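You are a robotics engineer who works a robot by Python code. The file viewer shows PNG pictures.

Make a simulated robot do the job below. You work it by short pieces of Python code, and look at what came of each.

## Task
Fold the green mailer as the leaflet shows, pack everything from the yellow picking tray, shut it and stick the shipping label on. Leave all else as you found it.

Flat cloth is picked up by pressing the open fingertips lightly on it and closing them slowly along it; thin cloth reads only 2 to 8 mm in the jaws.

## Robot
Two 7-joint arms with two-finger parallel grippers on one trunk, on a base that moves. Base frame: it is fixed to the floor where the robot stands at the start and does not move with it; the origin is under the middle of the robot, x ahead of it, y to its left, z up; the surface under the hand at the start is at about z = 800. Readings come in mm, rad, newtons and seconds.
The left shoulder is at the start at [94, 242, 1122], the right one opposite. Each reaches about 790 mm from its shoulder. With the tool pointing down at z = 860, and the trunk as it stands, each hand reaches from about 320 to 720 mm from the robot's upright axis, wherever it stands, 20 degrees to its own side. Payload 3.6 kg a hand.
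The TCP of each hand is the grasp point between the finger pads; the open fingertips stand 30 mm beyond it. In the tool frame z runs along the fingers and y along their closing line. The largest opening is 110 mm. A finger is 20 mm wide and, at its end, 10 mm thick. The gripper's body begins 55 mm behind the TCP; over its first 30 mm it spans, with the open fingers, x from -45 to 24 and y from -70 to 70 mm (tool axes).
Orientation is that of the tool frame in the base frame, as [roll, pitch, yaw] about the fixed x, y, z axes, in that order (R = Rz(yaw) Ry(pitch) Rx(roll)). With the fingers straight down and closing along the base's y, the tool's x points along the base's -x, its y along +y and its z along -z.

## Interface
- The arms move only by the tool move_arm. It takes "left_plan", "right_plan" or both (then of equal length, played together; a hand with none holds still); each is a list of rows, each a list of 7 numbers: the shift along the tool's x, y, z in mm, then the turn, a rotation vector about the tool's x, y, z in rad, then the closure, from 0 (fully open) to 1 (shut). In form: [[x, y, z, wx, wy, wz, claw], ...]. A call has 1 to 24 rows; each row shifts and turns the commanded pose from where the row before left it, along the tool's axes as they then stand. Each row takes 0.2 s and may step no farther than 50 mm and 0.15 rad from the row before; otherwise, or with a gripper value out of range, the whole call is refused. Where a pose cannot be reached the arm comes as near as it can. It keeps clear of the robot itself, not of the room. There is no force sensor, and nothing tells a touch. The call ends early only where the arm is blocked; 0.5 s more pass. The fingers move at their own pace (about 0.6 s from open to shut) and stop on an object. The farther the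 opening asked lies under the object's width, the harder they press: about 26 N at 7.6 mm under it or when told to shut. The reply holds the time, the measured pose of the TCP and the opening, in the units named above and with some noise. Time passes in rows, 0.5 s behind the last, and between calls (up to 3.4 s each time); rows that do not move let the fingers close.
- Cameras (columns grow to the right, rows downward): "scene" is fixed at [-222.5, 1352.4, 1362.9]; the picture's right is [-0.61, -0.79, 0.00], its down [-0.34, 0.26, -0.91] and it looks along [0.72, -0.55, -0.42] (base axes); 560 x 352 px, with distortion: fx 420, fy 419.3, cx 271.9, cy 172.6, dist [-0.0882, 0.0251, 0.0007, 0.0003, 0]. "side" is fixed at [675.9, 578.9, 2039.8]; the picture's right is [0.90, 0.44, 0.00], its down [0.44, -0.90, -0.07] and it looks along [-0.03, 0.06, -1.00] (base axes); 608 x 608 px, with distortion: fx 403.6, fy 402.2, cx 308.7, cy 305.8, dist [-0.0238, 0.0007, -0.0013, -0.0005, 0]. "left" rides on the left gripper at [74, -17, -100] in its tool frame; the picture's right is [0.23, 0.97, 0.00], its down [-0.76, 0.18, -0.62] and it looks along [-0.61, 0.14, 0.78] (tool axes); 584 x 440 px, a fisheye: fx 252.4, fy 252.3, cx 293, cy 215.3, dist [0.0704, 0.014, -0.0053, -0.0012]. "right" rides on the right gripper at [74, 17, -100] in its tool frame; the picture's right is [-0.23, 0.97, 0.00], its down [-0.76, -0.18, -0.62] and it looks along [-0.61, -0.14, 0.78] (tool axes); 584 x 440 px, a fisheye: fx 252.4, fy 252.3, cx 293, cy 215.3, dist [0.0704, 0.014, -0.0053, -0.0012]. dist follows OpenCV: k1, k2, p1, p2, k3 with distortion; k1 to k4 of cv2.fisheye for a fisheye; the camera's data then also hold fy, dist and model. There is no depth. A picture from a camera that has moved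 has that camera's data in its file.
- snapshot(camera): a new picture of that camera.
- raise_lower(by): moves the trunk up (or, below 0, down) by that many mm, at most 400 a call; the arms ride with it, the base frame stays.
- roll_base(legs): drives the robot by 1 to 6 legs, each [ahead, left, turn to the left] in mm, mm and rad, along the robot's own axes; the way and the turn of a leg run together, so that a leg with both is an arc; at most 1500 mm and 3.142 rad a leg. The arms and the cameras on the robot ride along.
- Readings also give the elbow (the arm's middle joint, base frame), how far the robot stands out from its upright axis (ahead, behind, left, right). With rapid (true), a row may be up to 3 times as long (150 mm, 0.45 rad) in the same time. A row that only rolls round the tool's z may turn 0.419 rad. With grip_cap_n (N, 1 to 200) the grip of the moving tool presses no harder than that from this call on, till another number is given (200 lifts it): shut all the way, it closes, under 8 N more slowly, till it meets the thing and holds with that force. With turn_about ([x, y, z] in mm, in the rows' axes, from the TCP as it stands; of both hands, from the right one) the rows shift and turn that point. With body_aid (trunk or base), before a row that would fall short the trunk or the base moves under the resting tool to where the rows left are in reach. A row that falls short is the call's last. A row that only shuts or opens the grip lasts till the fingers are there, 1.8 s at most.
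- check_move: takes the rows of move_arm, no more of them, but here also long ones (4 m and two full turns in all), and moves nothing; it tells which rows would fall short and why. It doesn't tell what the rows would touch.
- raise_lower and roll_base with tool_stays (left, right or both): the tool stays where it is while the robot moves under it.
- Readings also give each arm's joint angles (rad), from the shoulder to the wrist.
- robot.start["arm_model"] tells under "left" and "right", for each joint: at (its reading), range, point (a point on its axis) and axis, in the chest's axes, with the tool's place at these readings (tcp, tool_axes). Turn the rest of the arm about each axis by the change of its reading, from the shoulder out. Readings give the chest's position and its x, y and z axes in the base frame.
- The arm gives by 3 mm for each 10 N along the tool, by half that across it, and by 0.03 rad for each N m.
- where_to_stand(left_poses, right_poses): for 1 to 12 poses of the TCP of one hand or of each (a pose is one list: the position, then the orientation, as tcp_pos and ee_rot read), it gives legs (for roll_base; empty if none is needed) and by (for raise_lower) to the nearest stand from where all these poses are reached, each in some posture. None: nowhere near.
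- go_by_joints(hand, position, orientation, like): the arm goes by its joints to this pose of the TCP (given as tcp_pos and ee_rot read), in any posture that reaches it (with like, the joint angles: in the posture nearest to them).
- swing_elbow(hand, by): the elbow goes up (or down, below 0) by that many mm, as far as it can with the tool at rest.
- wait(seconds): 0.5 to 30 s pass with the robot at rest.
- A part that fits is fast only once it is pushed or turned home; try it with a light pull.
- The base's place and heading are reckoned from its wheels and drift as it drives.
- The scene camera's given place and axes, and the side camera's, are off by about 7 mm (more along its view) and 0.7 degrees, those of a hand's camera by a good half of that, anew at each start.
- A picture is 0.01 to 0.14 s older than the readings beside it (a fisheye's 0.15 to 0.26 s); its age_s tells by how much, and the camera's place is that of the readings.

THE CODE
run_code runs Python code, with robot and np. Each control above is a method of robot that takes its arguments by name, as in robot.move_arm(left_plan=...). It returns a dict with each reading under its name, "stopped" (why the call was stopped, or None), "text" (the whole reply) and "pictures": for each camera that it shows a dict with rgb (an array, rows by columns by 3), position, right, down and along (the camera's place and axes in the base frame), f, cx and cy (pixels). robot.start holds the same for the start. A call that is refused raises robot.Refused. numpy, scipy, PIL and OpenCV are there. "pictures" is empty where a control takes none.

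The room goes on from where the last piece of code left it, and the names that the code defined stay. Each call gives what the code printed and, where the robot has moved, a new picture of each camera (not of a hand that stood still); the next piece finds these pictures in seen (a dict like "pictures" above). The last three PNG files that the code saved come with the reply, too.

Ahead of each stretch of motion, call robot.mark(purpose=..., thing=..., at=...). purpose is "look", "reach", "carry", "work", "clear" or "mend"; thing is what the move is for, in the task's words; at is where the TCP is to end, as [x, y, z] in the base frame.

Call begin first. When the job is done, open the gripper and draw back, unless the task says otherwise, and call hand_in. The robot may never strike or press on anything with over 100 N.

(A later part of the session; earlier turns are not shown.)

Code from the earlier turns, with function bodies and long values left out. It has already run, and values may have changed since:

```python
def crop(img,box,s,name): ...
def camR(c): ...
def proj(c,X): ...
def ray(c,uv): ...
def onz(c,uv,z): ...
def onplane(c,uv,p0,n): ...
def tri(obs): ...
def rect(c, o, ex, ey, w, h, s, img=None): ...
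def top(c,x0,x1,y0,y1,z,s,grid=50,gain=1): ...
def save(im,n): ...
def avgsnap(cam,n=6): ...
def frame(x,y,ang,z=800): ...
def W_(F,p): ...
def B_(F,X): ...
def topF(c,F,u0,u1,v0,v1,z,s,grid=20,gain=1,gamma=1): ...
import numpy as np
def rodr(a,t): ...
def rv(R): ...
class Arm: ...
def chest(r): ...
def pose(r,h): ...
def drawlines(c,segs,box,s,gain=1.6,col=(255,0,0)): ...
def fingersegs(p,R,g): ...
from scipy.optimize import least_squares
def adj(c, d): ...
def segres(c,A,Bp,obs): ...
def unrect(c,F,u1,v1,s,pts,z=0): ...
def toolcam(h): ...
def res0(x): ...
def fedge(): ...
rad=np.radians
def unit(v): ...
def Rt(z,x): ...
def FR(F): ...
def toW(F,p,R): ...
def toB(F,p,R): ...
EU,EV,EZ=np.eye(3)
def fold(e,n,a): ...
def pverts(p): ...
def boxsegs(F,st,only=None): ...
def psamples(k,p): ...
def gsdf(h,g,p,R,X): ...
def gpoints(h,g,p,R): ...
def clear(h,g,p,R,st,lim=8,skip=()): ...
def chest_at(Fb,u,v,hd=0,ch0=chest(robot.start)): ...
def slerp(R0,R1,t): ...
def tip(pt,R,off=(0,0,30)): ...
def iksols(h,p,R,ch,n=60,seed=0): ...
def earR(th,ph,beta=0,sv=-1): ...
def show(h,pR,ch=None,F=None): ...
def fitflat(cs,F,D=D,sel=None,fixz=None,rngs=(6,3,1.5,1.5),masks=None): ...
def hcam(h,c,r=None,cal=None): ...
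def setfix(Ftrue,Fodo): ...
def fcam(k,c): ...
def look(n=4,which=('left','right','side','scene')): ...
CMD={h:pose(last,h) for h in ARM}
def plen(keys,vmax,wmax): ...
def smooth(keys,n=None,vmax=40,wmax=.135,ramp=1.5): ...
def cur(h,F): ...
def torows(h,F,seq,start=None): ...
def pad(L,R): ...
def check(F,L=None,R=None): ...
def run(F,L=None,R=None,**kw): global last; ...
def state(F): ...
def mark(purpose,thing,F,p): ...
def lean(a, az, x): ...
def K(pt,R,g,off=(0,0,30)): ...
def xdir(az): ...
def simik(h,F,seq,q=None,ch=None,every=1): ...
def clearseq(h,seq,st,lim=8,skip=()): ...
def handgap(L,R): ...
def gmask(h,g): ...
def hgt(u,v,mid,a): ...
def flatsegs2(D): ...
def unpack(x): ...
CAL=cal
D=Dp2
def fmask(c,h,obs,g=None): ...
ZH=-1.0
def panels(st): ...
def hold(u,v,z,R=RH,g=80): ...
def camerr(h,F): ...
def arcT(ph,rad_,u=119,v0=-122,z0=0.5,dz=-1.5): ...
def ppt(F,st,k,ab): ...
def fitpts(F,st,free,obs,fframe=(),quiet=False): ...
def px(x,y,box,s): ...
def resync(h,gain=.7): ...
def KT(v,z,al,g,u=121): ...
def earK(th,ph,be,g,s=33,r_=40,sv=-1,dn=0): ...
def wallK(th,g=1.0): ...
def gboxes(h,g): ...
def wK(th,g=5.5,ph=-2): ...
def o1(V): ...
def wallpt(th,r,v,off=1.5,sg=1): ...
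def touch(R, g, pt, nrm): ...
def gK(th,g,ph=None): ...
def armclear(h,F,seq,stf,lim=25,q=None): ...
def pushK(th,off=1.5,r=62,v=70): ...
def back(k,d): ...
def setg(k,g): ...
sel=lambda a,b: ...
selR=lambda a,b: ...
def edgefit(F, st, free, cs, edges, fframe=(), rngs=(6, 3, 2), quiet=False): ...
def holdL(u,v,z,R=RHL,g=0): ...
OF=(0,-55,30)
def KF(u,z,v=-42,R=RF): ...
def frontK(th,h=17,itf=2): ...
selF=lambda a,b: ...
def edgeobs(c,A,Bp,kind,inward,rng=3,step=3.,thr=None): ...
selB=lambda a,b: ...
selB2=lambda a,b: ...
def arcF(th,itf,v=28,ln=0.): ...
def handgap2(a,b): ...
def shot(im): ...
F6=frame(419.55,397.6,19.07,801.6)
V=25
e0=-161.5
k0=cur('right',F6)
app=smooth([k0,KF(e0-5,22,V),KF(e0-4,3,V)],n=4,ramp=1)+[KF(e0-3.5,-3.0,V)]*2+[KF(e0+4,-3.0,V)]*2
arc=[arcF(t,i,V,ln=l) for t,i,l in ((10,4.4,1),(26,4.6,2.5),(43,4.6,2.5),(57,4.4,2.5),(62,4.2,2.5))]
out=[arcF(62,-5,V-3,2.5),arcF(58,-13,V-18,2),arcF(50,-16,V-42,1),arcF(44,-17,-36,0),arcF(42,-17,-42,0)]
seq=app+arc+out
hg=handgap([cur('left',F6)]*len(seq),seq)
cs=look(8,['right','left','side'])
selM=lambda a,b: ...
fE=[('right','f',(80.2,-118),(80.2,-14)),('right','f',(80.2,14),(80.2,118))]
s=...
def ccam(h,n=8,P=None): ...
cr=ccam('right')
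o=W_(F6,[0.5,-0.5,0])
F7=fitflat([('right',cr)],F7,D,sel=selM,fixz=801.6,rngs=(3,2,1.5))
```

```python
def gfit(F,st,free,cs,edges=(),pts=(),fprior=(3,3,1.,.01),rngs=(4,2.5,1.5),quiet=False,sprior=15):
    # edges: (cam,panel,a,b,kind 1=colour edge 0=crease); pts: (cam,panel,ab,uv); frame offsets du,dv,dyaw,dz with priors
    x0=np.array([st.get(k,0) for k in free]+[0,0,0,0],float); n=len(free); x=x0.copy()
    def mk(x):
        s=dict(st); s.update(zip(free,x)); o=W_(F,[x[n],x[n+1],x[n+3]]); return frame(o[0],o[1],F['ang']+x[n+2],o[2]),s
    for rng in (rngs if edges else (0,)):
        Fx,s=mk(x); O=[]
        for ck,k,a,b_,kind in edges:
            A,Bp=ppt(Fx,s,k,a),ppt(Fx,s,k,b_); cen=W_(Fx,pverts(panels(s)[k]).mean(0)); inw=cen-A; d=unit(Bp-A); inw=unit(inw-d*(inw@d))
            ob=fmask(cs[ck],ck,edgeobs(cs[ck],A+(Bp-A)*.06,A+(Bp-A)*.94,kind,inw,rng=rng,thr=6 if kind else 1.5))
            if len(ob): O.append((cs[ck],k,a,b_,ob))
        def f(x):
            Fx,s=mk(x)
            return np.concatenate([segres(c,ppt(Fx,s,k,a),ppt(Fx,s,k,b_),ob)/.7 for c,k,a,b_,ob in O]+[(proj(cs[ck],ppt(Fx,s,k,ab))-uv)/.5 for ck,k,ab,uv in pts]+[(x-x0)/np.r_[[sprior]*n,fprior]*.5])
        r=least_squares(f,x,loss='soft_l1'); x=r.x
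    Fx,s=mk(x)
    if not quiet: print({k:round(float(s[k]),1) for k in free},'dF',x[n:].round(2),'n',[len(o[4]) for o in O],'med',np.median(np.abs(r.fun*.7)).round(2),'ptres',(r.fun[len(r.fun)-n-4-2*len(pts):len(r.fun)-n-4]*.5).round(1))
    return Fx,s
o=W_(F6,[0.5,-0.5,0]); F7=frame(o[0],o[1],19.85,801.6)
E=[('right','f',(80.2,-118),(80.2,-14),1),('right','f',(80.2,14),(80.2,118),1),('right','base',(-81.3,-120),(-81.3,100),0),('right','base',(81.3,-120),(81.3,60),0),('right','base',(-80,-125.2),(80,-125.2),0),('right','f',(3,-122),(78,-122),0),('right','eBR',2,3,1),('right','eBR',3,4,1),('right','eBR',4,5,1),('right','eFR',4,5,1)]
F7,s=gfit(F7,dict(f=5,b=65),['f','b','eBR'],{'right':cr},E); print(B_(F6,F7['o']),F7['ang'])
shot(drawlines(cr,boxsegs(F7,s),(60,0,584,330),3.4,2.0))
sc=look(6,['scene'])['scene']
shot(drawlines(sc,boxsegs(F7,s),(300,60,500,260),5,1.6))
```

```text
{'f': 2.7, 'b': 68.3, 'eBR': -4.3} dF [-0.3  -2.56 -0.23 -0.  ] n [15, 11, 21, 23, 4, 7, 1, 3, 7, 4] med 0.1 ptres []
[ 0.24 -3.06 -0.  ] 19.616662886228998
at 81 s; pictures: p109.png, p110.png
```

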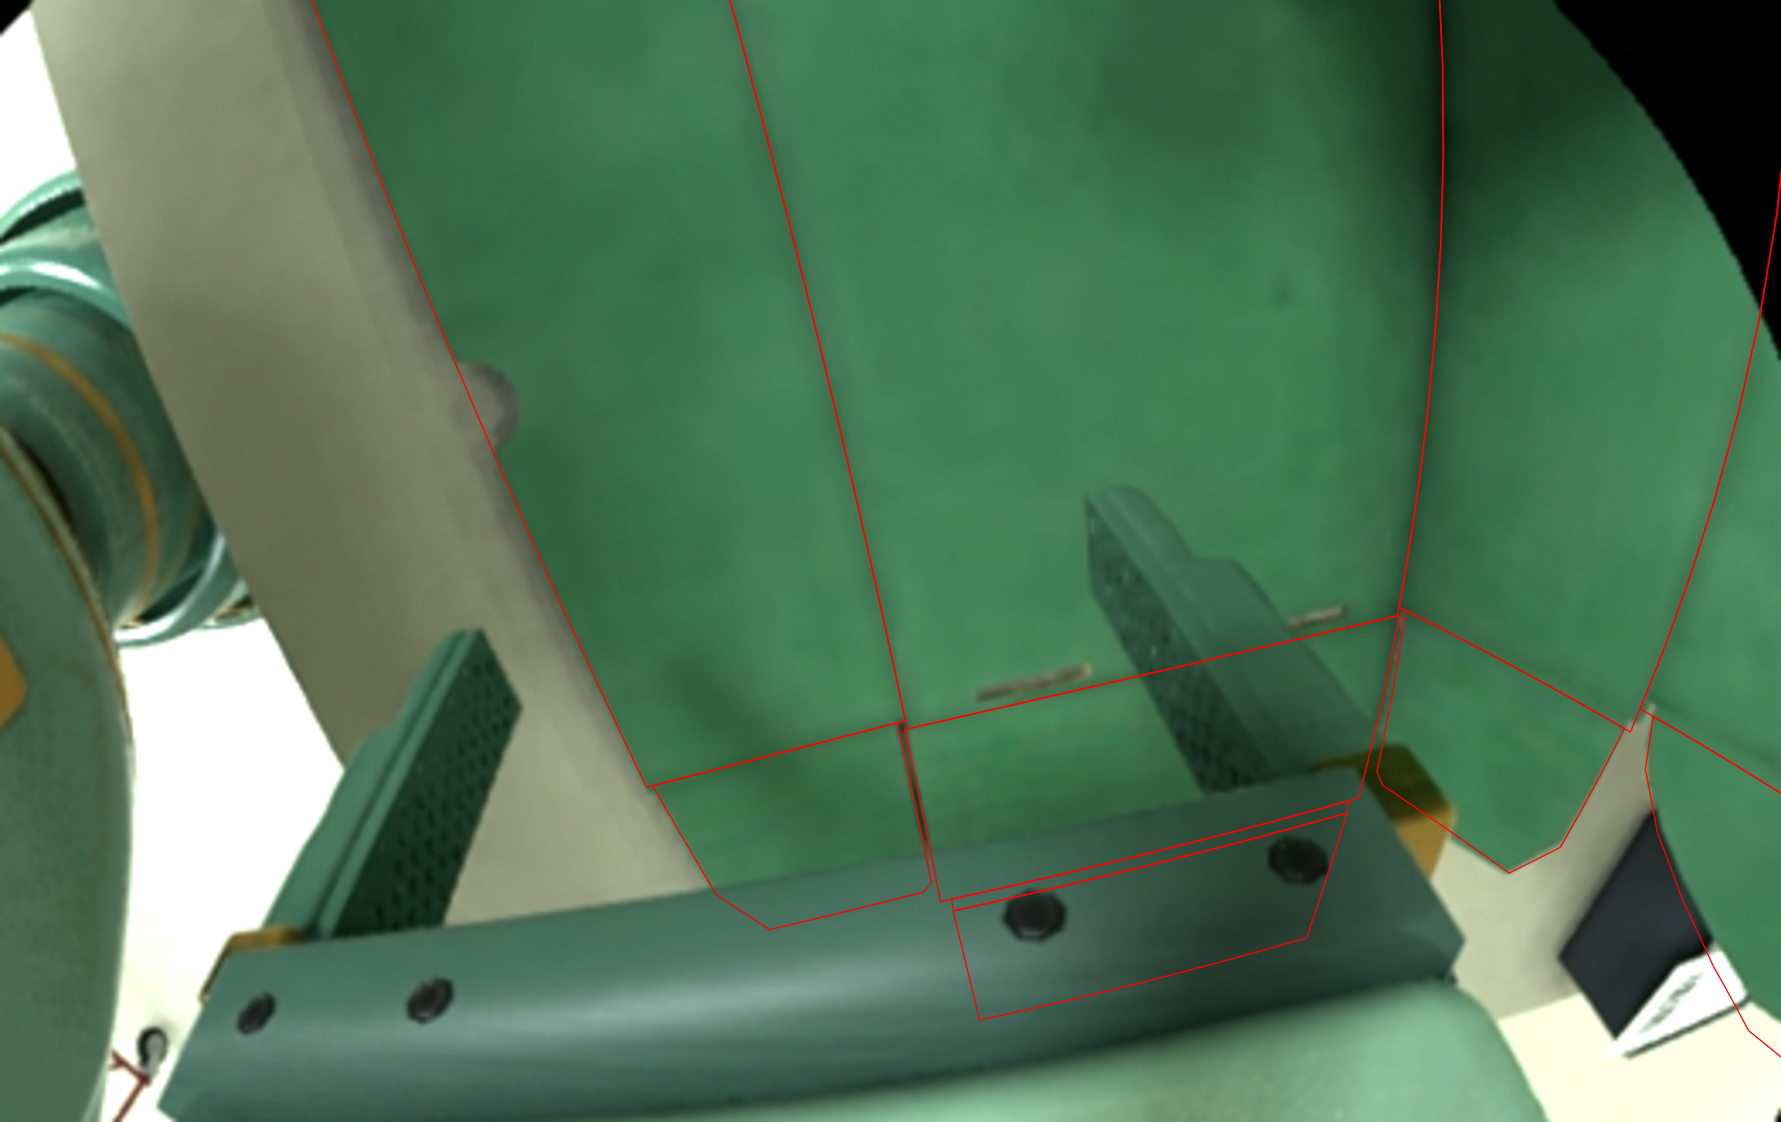

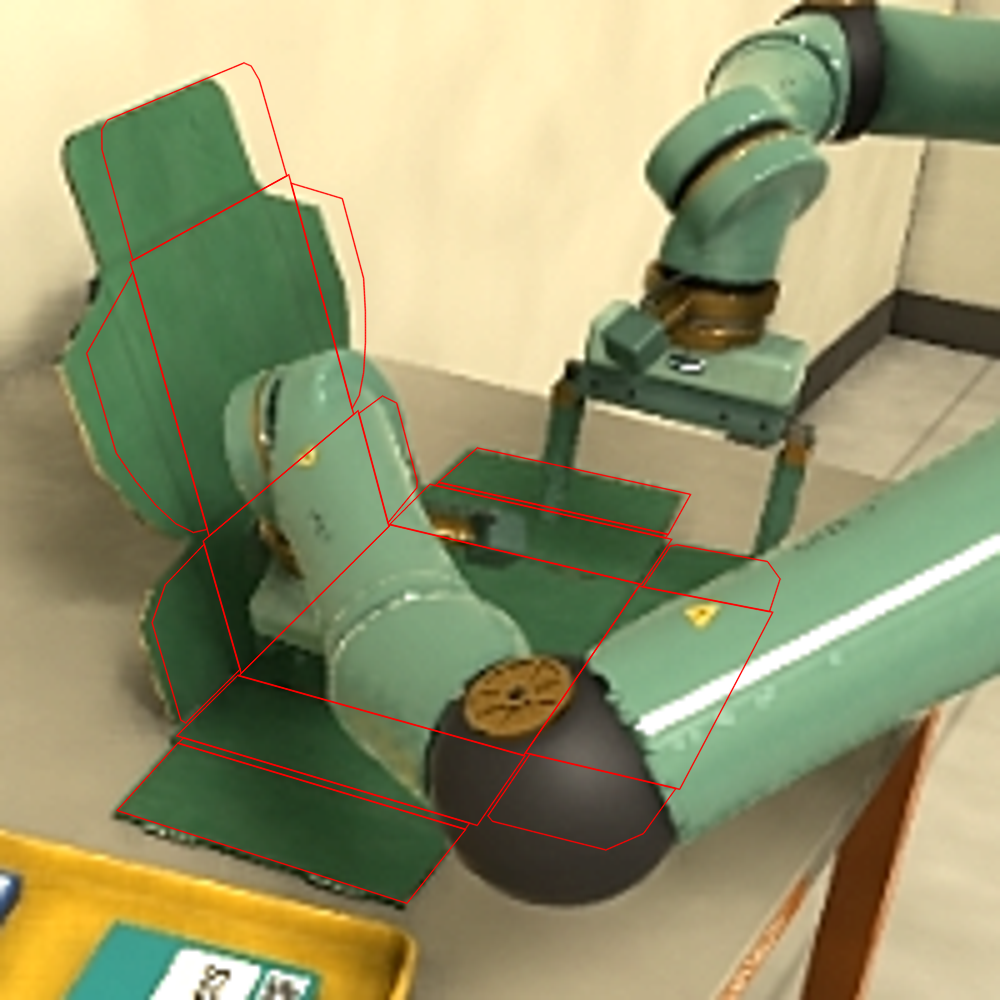

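```python
o=W_(F6,[0.2,-1.5,0]); F7=frame(o[0],o[1],19.7,801.6)
def arcH(th,itf,h=4.6,v=-42):
    e,n=fold(-EU,EZ,th); P=np.array([-81.3,0,ZH])+e*(80.2-itf)-n*.6; return KF(P[0],P[2]-h,v)
e0=-161.3
app=smooth([cur('right',F7),KF(e0-3,38),KF(e0-5,14),KF(e0-4.5,2)],n=4,ramp=1)+[KF(e0-4,-1.8)]*2+[KF(e0+3.2,-1.6)]*2
arc=[arcH(t,i) for t,i in ((12,3.8),(25,4.4),(38,4.9),(51,5.5),(61,8))]
seq=app+arc
hg=handgap([cur('left',F7)]*len(seq),seq); print(hg)
clearseq('right',app[:6],dict(f=5,b=63),lim=2)
check(F7,R=seq)
if min(hg)>10:
    mark('work','front wall of the green mailer',F7,seq[-1][0])
    run(F7,R=seq)
    cr=ccam('right',3)
    shot(drawlines(cr,boxsegs(F7,dict(f=63,b=63),['base','f','eFL','eFR']),(0,0,584,440),2,2.0))
```

```text
[80, 70, 59, 55, 55, 55, 55, 55, 57, 65, 64, 60, 55]
right 13 rows, max step 21.3 0.007
every row is in reach
left tip [33.8 75.2  4.2] err [1.7 0.2 6.3] [-0.6 -0.7  0.7] gap 0.0 q [ 1.03  0.73 -1.02  1.8   1.76 -1.36  1.28] elb [-159.  424.  161.]
right tip [-65.6 -42.6  60.2] err [-3.2 -0.6  0.6] [-0.1  1.1  0.4] gap 110.2 q [ 1.7   0.34 -1.62  1.94 -2.28  1.85 -0.64] elb [-111. -326.  294.]
t 84.2 chest [31.9, 273.5, 1128.3]
at 84 s; pictures: scene, right, side, p111.png
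```

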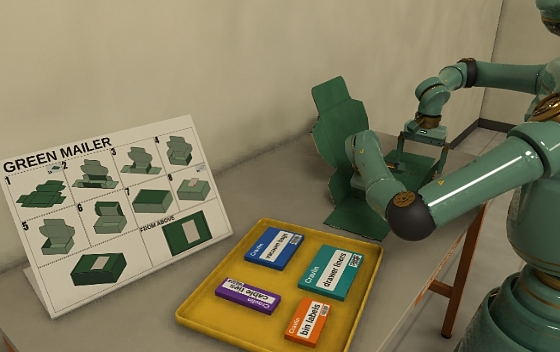

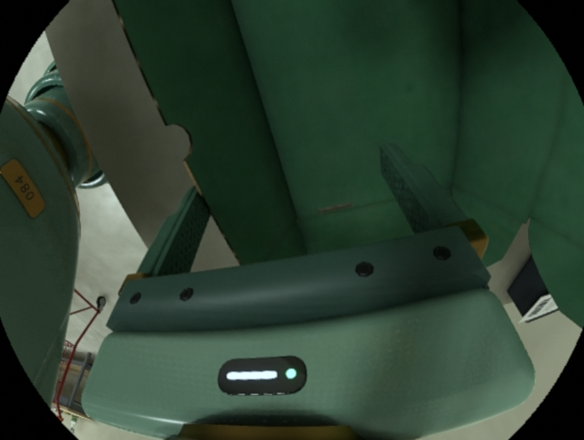

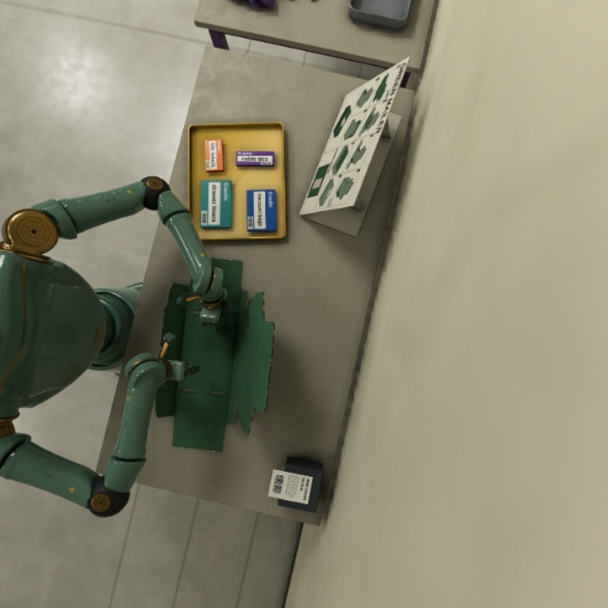

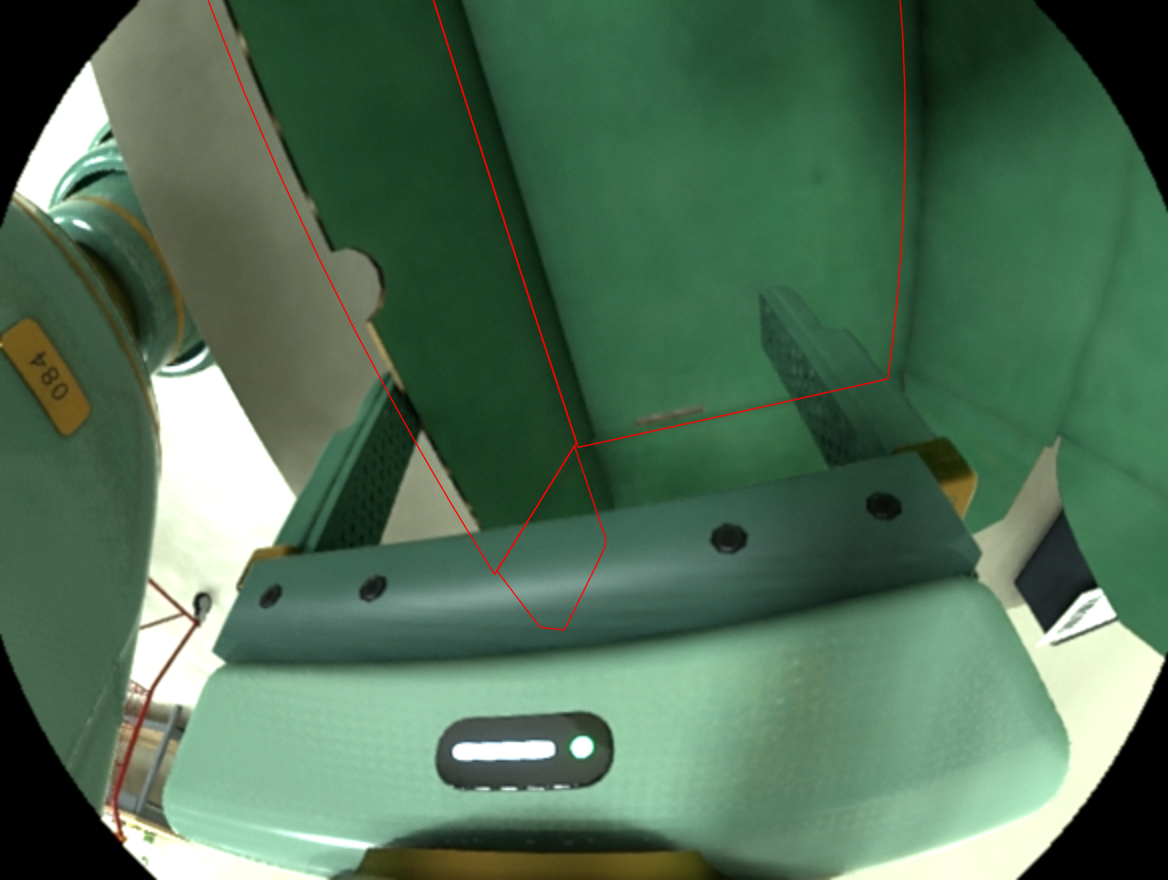

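```python
print(camerr('right',F7).round(1),camerr('left',F7).round(1))
c=robot.snapshot(camera='right')['pictures']['right']
p,R=CMD['right']; Rc=np.c_[c['right'],c['down'],c['along']]; t=toolcam('right'); Rt0=np.c_[t['right'],t['down'],t['along']]
print('rot by cam',(FR(F7).T@rv(Rc@Rt0.T@R.T)*57.3).round(2))
cs=look(6,['right','left','side','scene'])
E=[('right','f',(80.2,-90),(80.2,-55),1),('right','f',(80.2,14),(80.2,60),1),('right','base',(81.3,-120),(81.3,60),0),('right','base',(-80,-125.2),(80,-125.2),0),('left','base',(-70,125.2),(60,125.2),0),('left','sR',(3,-82),(80,-82),1),('left','sR',(3,82),(80,82),1)]
shot(drawlines(cs['right'],boxsegs(F7,dict(f=59,b=62)),(60,0,584,330),3.4,2.4))
shot(drawlines(cs['left'],boxsegs(F7,dict(f=59,b=62)),(0,0,584,330),3,2.0))
shot(drawlines(cs['side'],boxsegs(F7,dict(f=59,b=62)),(130,240,300,470),4,1.8))
```

```text
[-0.3 -0.7 -0.6] [0.1 1.5 4.4]
rot by cam [-0.19  1.13  0.39]
at 84 s; pictures: p112.png, p113.png, p114.png
```

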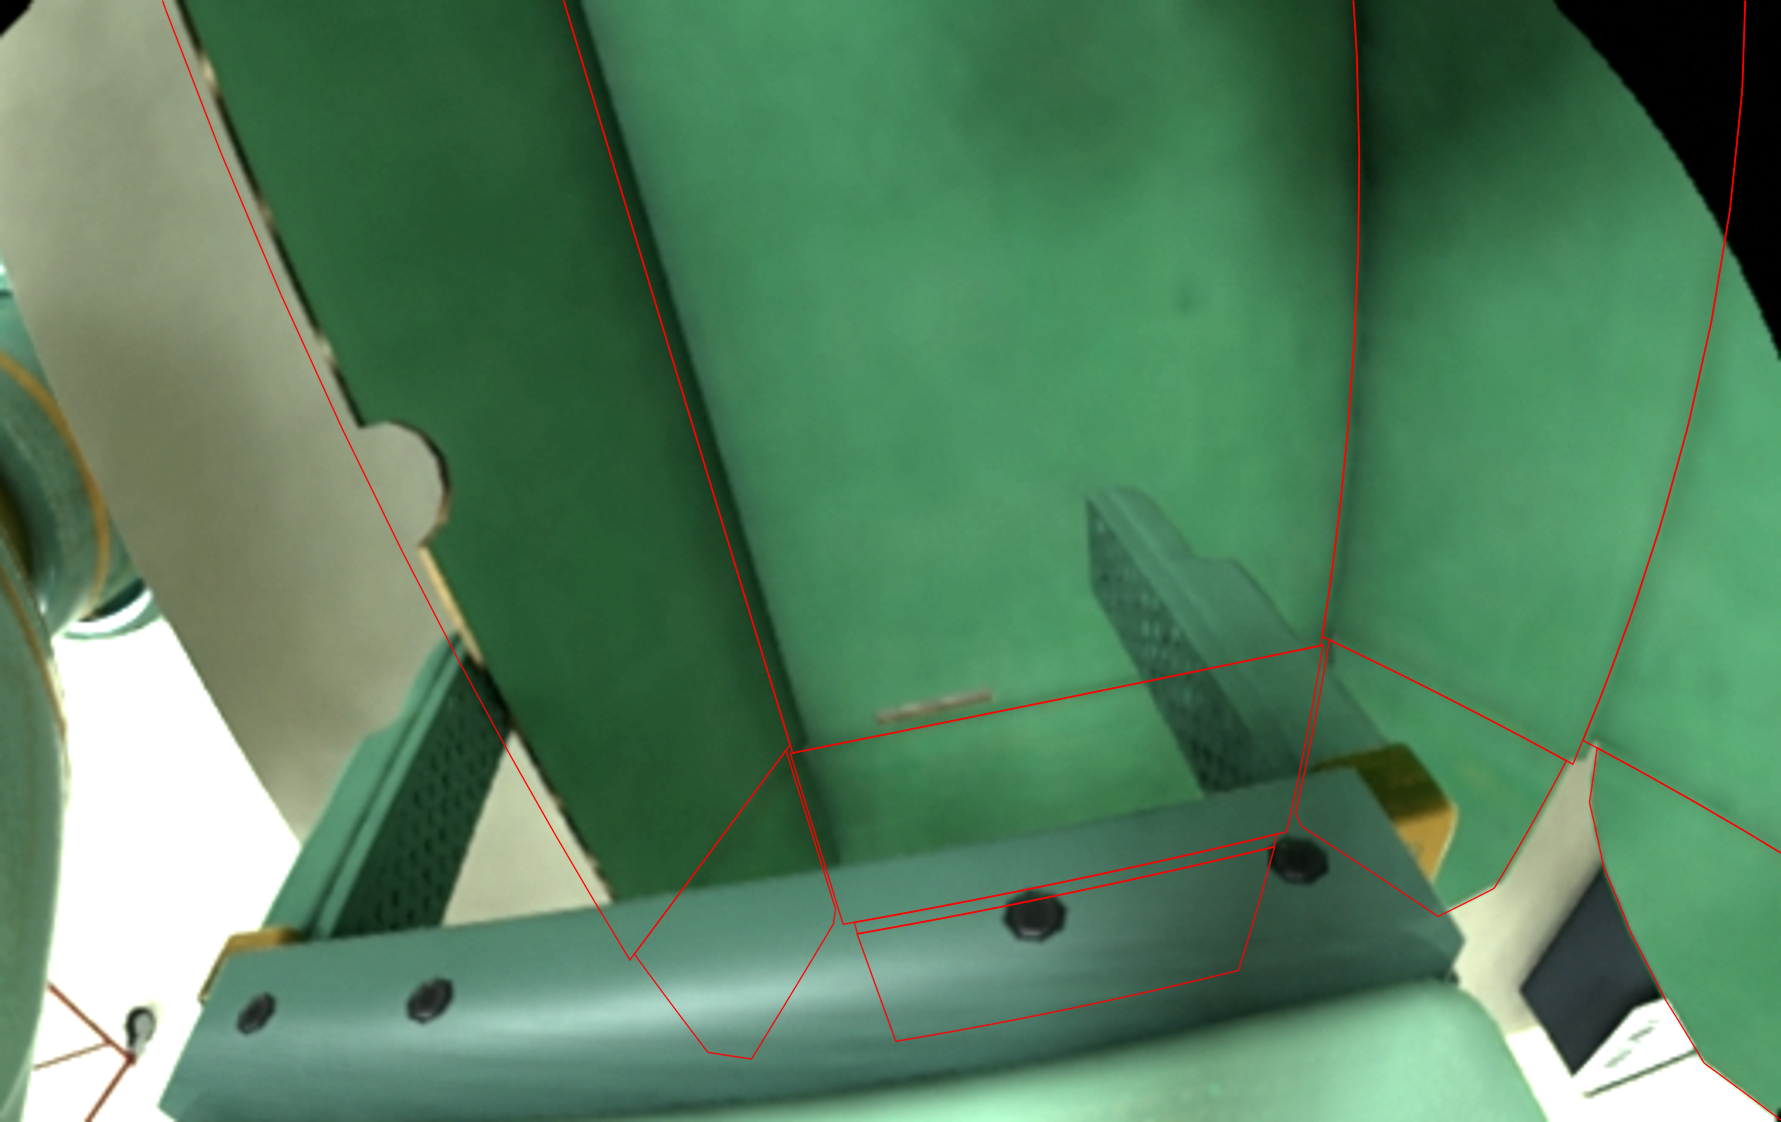

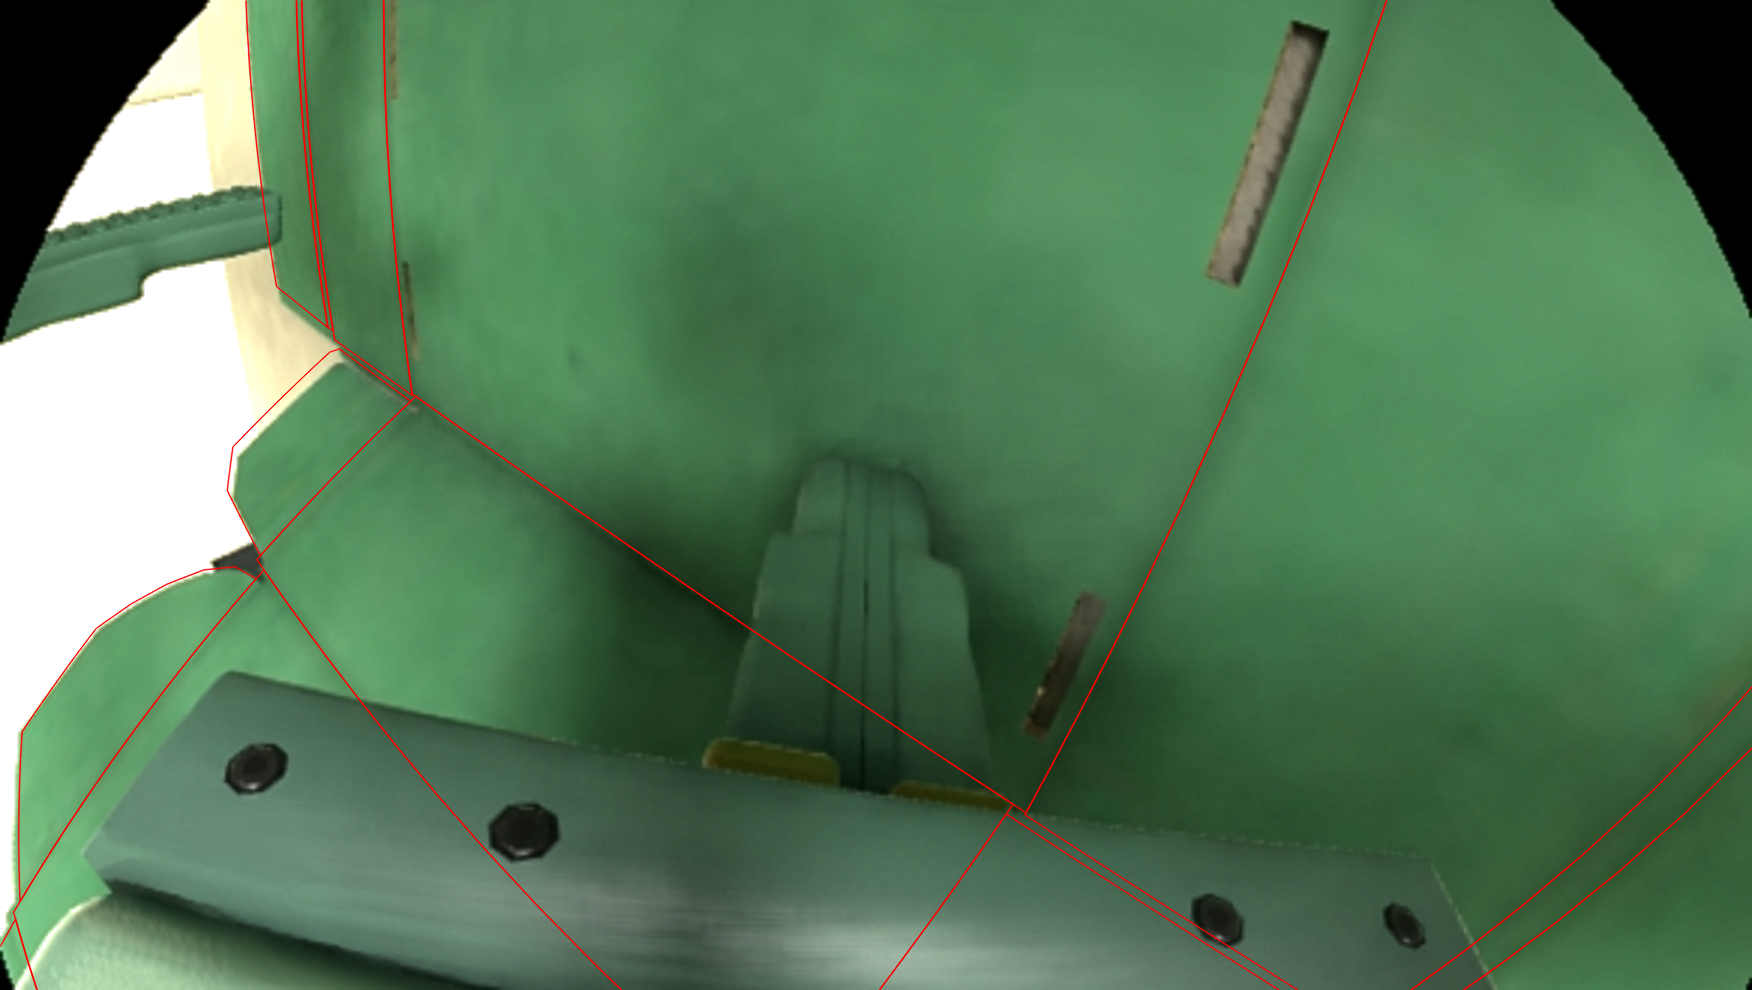

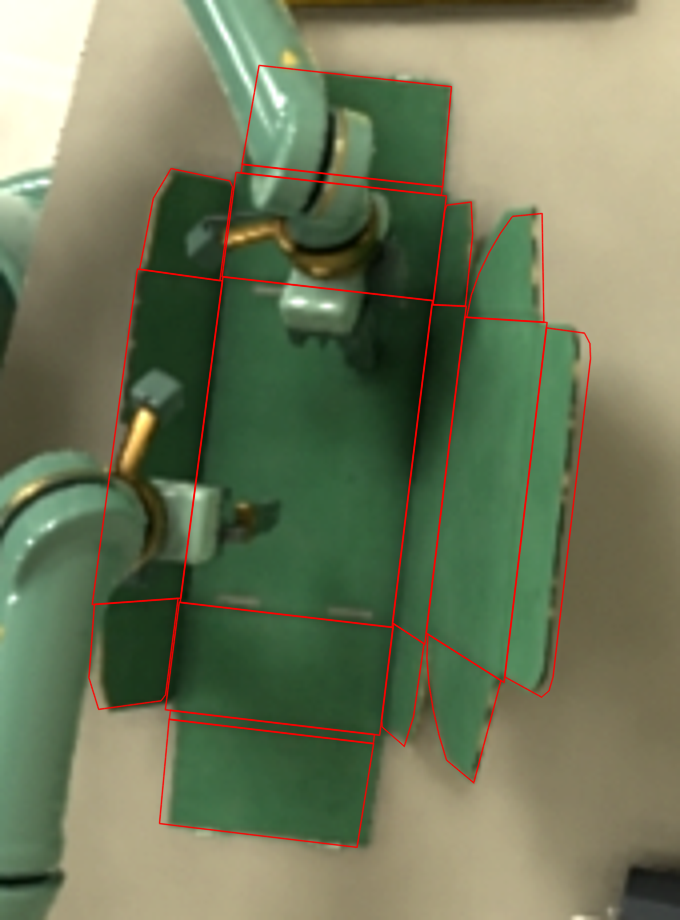

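```python
o=W_(F7,[1.8,0,0]); F8=frame(o[0],o[1],20.1,801.6)
def frontP(th,r):
    e,n=fold(-EU,EZ,th); P=np.array([-81.3,0,ZH])+e*r-n*1.3; return KF(P[0],P[2])
keys=[cur('right',F8),KF(-103,56),KF(-88,53),frontP(100,55),frontP(115,60),frontP(126,63),frontP(134,65)]
seq=smooth(keys,n=8,ramp=1.5)
hg=handgap([cur('left',F8)]*len(seq),seq); print(hg)
pl=cur('left',F8)
cl=[clear('left',0,pl[0]+[0,0,5],pl[1],dict(f=a,b=64),lim=4,skip=('base',)) for a in range(80,141,10)]; print(cl)
clearseq('right',seq,dict(f=0,b=64),lim=5)
if min(hg)>10 and not any(cl):
    mark('work','front wall of the green mailer',F8,seq[-1][0])
    run(F8,R=seq)
    cs=look(3,['right','left','side'])
    shot(drawlines(cs['right'],boxsegs(F8,dict(f=130,b=63),['base','f','eFL','eFR']),(0,0,584,440),2,2.0))
```

```text
[53, 49, 45, 45, 45, 44, 41, 40]
[[], [], [], [], [], [], []]
left tip [32.6 74.7  4.3] err [1.8 0.1 6.3] [-0.7 -0.7  0.6] gap 0.0 q [ 1.03  0.73 -1.02  1.81  1.76 -1.36  1.28] elb [-156.  428.  162.]
right tip [ 16.8 -41.5  49.4] err [-0.9  0.5  0.4] [ 0.   0.3 -0. ] gap 110.2 q [ 1.7   0.26 -1.63  1.6  -2.24  1.78 -0.87] elb [-105. -304.  297.]
t 86.0 chest [31.2, 272.0, 1127.1]
at 86 s; pictures: scene, right, side, p115.png
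```

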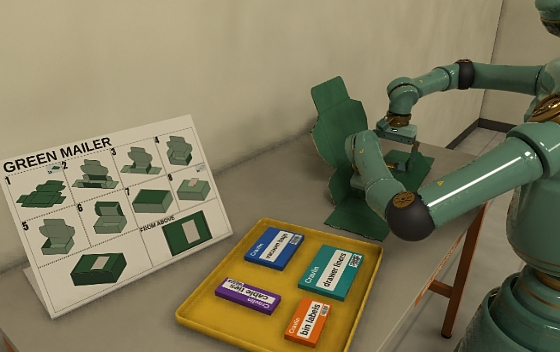

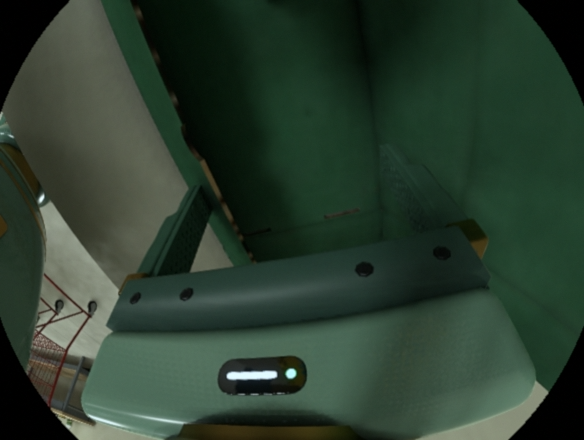

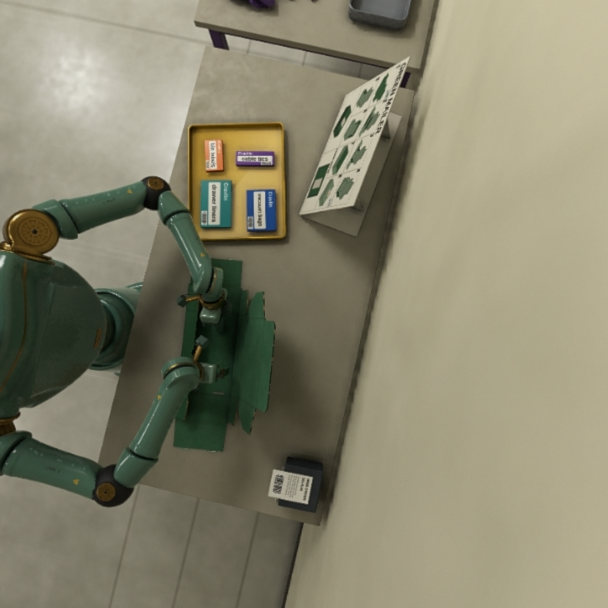

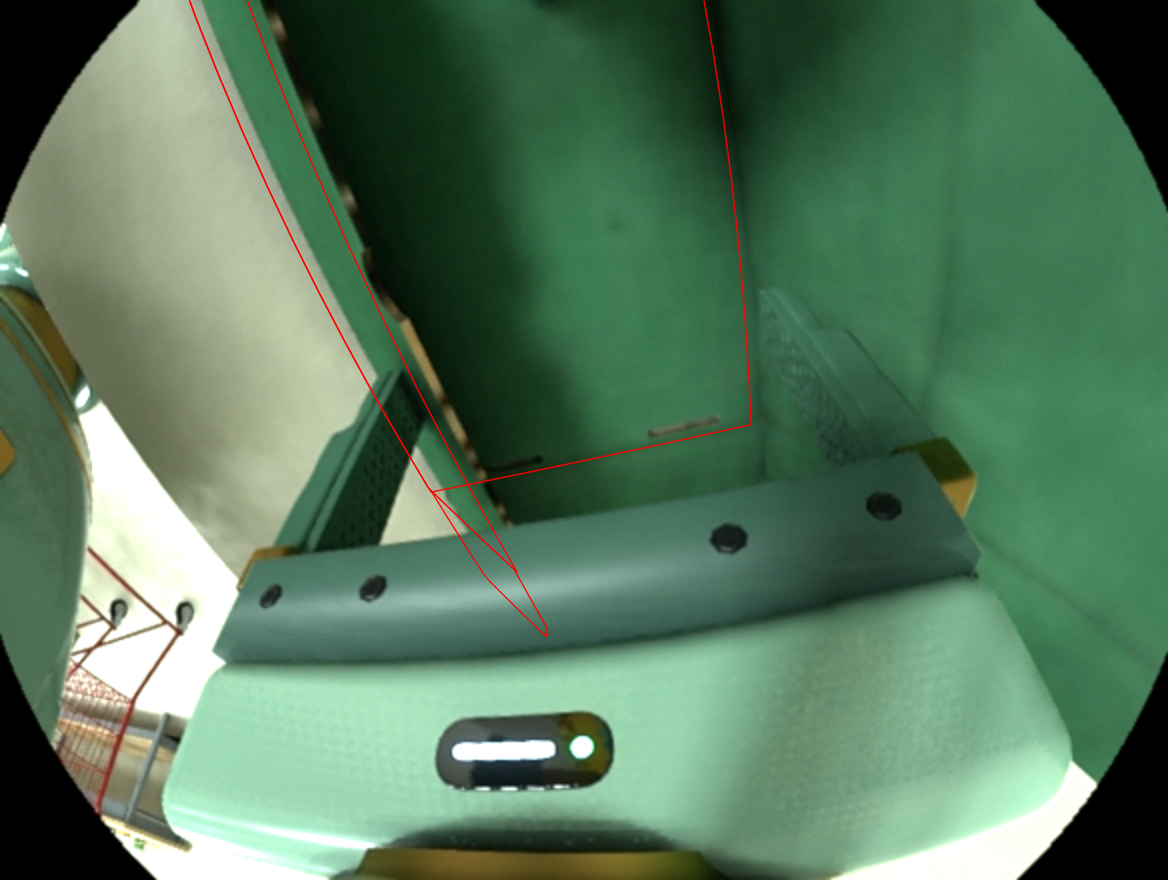

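```python
cs=look(6)
o=W_(F8,[5,-1,0]); Fq=frame(o[0],o[1],21.3,801.6)
E=[('right','base',(81.3,-120),(81.3,40),0),('right','base',(-30,-125.2),(80,-125.2),0),('right','base',(-83,-80),(-83,40),1),('right','b',(80.2,-110),(80.2,0),0),
   ('left','base',(-20,125.2),(50,125.2),0),('left','sR',(3,82),(80,82),1),('left','iR',(3,78),(78,75.3),1),('left','eBR',1,2,1),('left','eBR',2,3,1),('left','eBR',3,4,1)]
F9,s=gfit(Fq,dict(f=130,b=64),['b'],cs,E,fprior=(6,4,2,.01),rngs=(6,3,2)); print(B_(F8,F9['o']),F9['ang'])
shot(drawlines(cs['right'],boxsegs(F9,s),(60,0,584,330),3.4,2.4))
shot(drawlines(cs['left'],boxsegs(F9,s),(0,0,584,330),3,2.0))
shot(drawlines(cs['side'],boxsegs(F9,s),(130,240,300,470),4,1.8))
```

```text
{'b': 63.1} dF [-2.16  0.81 -0.34 -0.01] n [19, 12, 9, 9, 11, 11, 3, 8, 3] med 0.32 ptres []
[ 2.82 -0.23 -0.01] 20.95595946969973
at 86 s; pictures: p116.png, p117.png, p118.png
```

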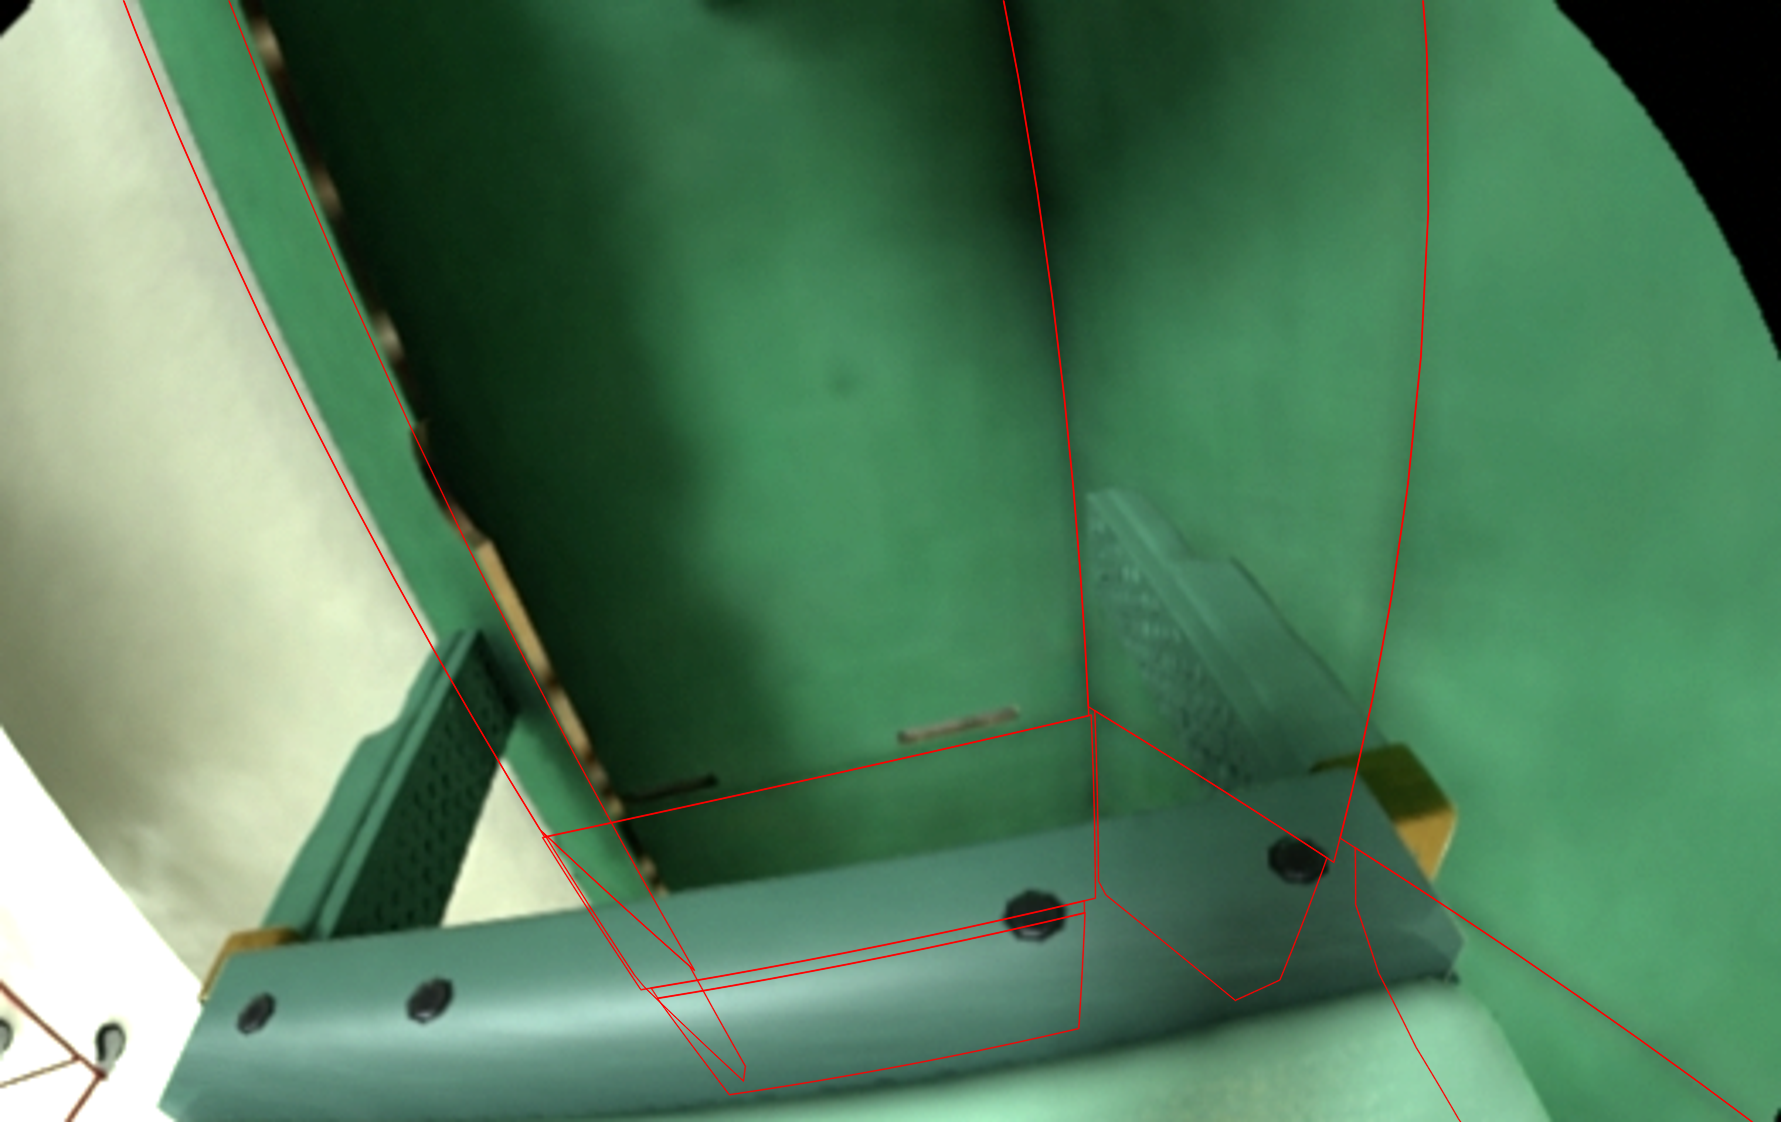

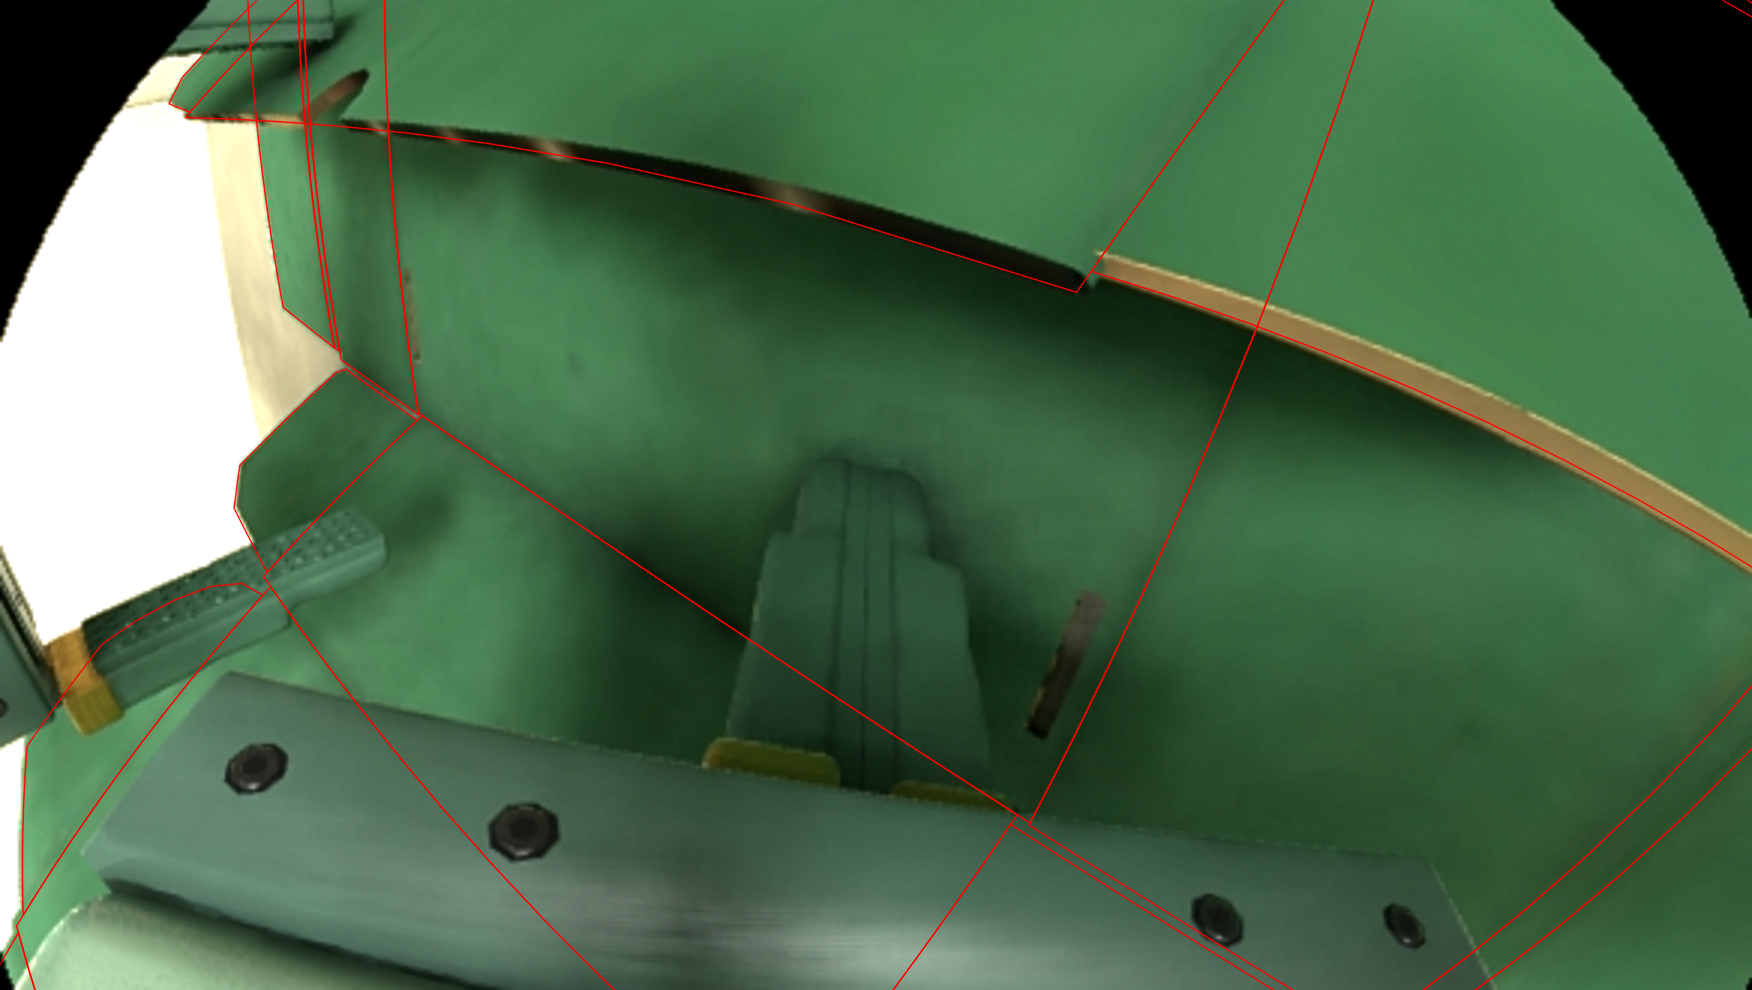

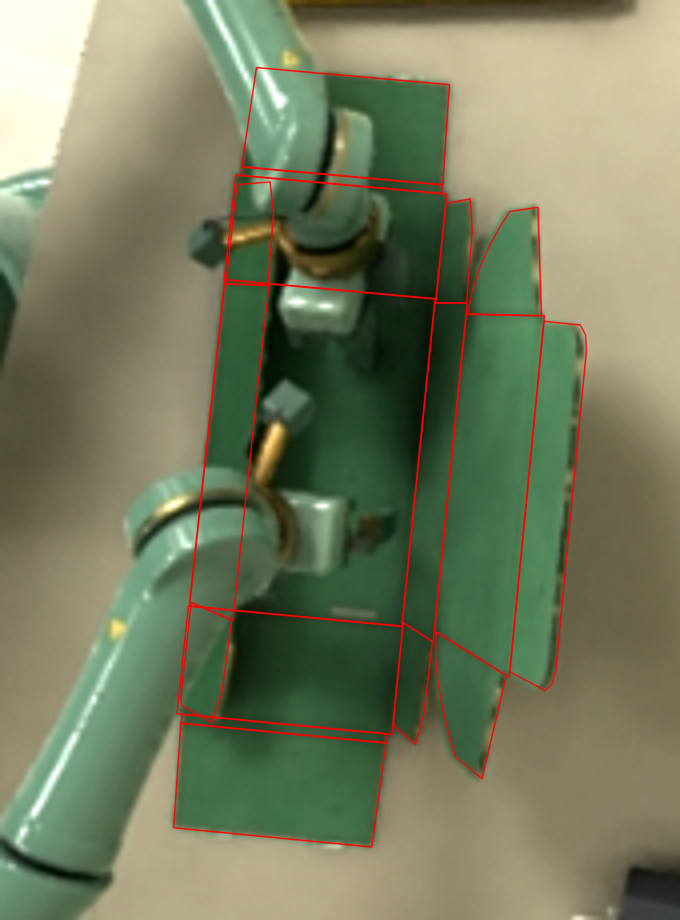

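```python
k=cur('right',F9); tipb=k[0]+k[1]@np.array(OF); d=tipb-[-81.3,0,ZH]; r0=np.hypot(d[0],d[2]); a0=np.degrees(np.arctan2(d[2],-d[0])); print(tipb,r0,a0)
def rotF(k,da):
    t=k[0]+k[1]@np.array(OF); d=t-[-81.3,0,ZH]; r=np.hypot(d[0],d[2]); a=np.arctan2(d[2],-d[0])+rad(da)
    return (k[0]+np.array([-81.3-r*np.cos(a),t[1],ZH+r*np.sin(a)])-t,k[1],k[2])
seq=[rotF(k,5),rotF(k,10.5)]
pl=cur('left',F9)
cl=clear('left',0,pl[0]+[0,0,5],pl[1],dict(f=141,b=64),lim=4,skip=('base',)); cr_=clear('right',110,seq[-1][0],seq[-1][1],dict(f=0,b=64),lim=4); print(cl,cr_,handgap([pl]*2,seq))
if not cl and not cr_:
    run(F9,R=seq); print(camerr('right',F9).round(1))
    cs=look(3,['right','left'])
    shot(drawlines(cs['left'],boxsegs(F9,dict(f=140,b=63)),(0,0,584,330),2.5,2.0))
```

```text
[-40.52 -41.17  46.67] 62.73033940244601 130.54681441836976
[] [] [37, 35]
left tip [30.7 74.4  4.3] err [1.7 0.  6.3] [-0.7 -0.8  0.4] gap 0.0 q [ 1.03  0.73 -1.02  1.81  1.76 -1.36  1.28] elb [-152.  431.  162.]
right tip [ 17.9 -40.7  42.7] err [-4.1  1.3  1.9] [ 0.1  0.9 -0. ] gap 110.2 q [ 1.69  0.25 -1.64  1.55 -2.23  1.77 -0.9 ] elb [-114. -300.  289.]
t 86.9 chest [32.0, 272.9, 1126.4]
[-0.3  0.3  3.2]
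at 87 s; pictures: scene, right, side, p119.png
```

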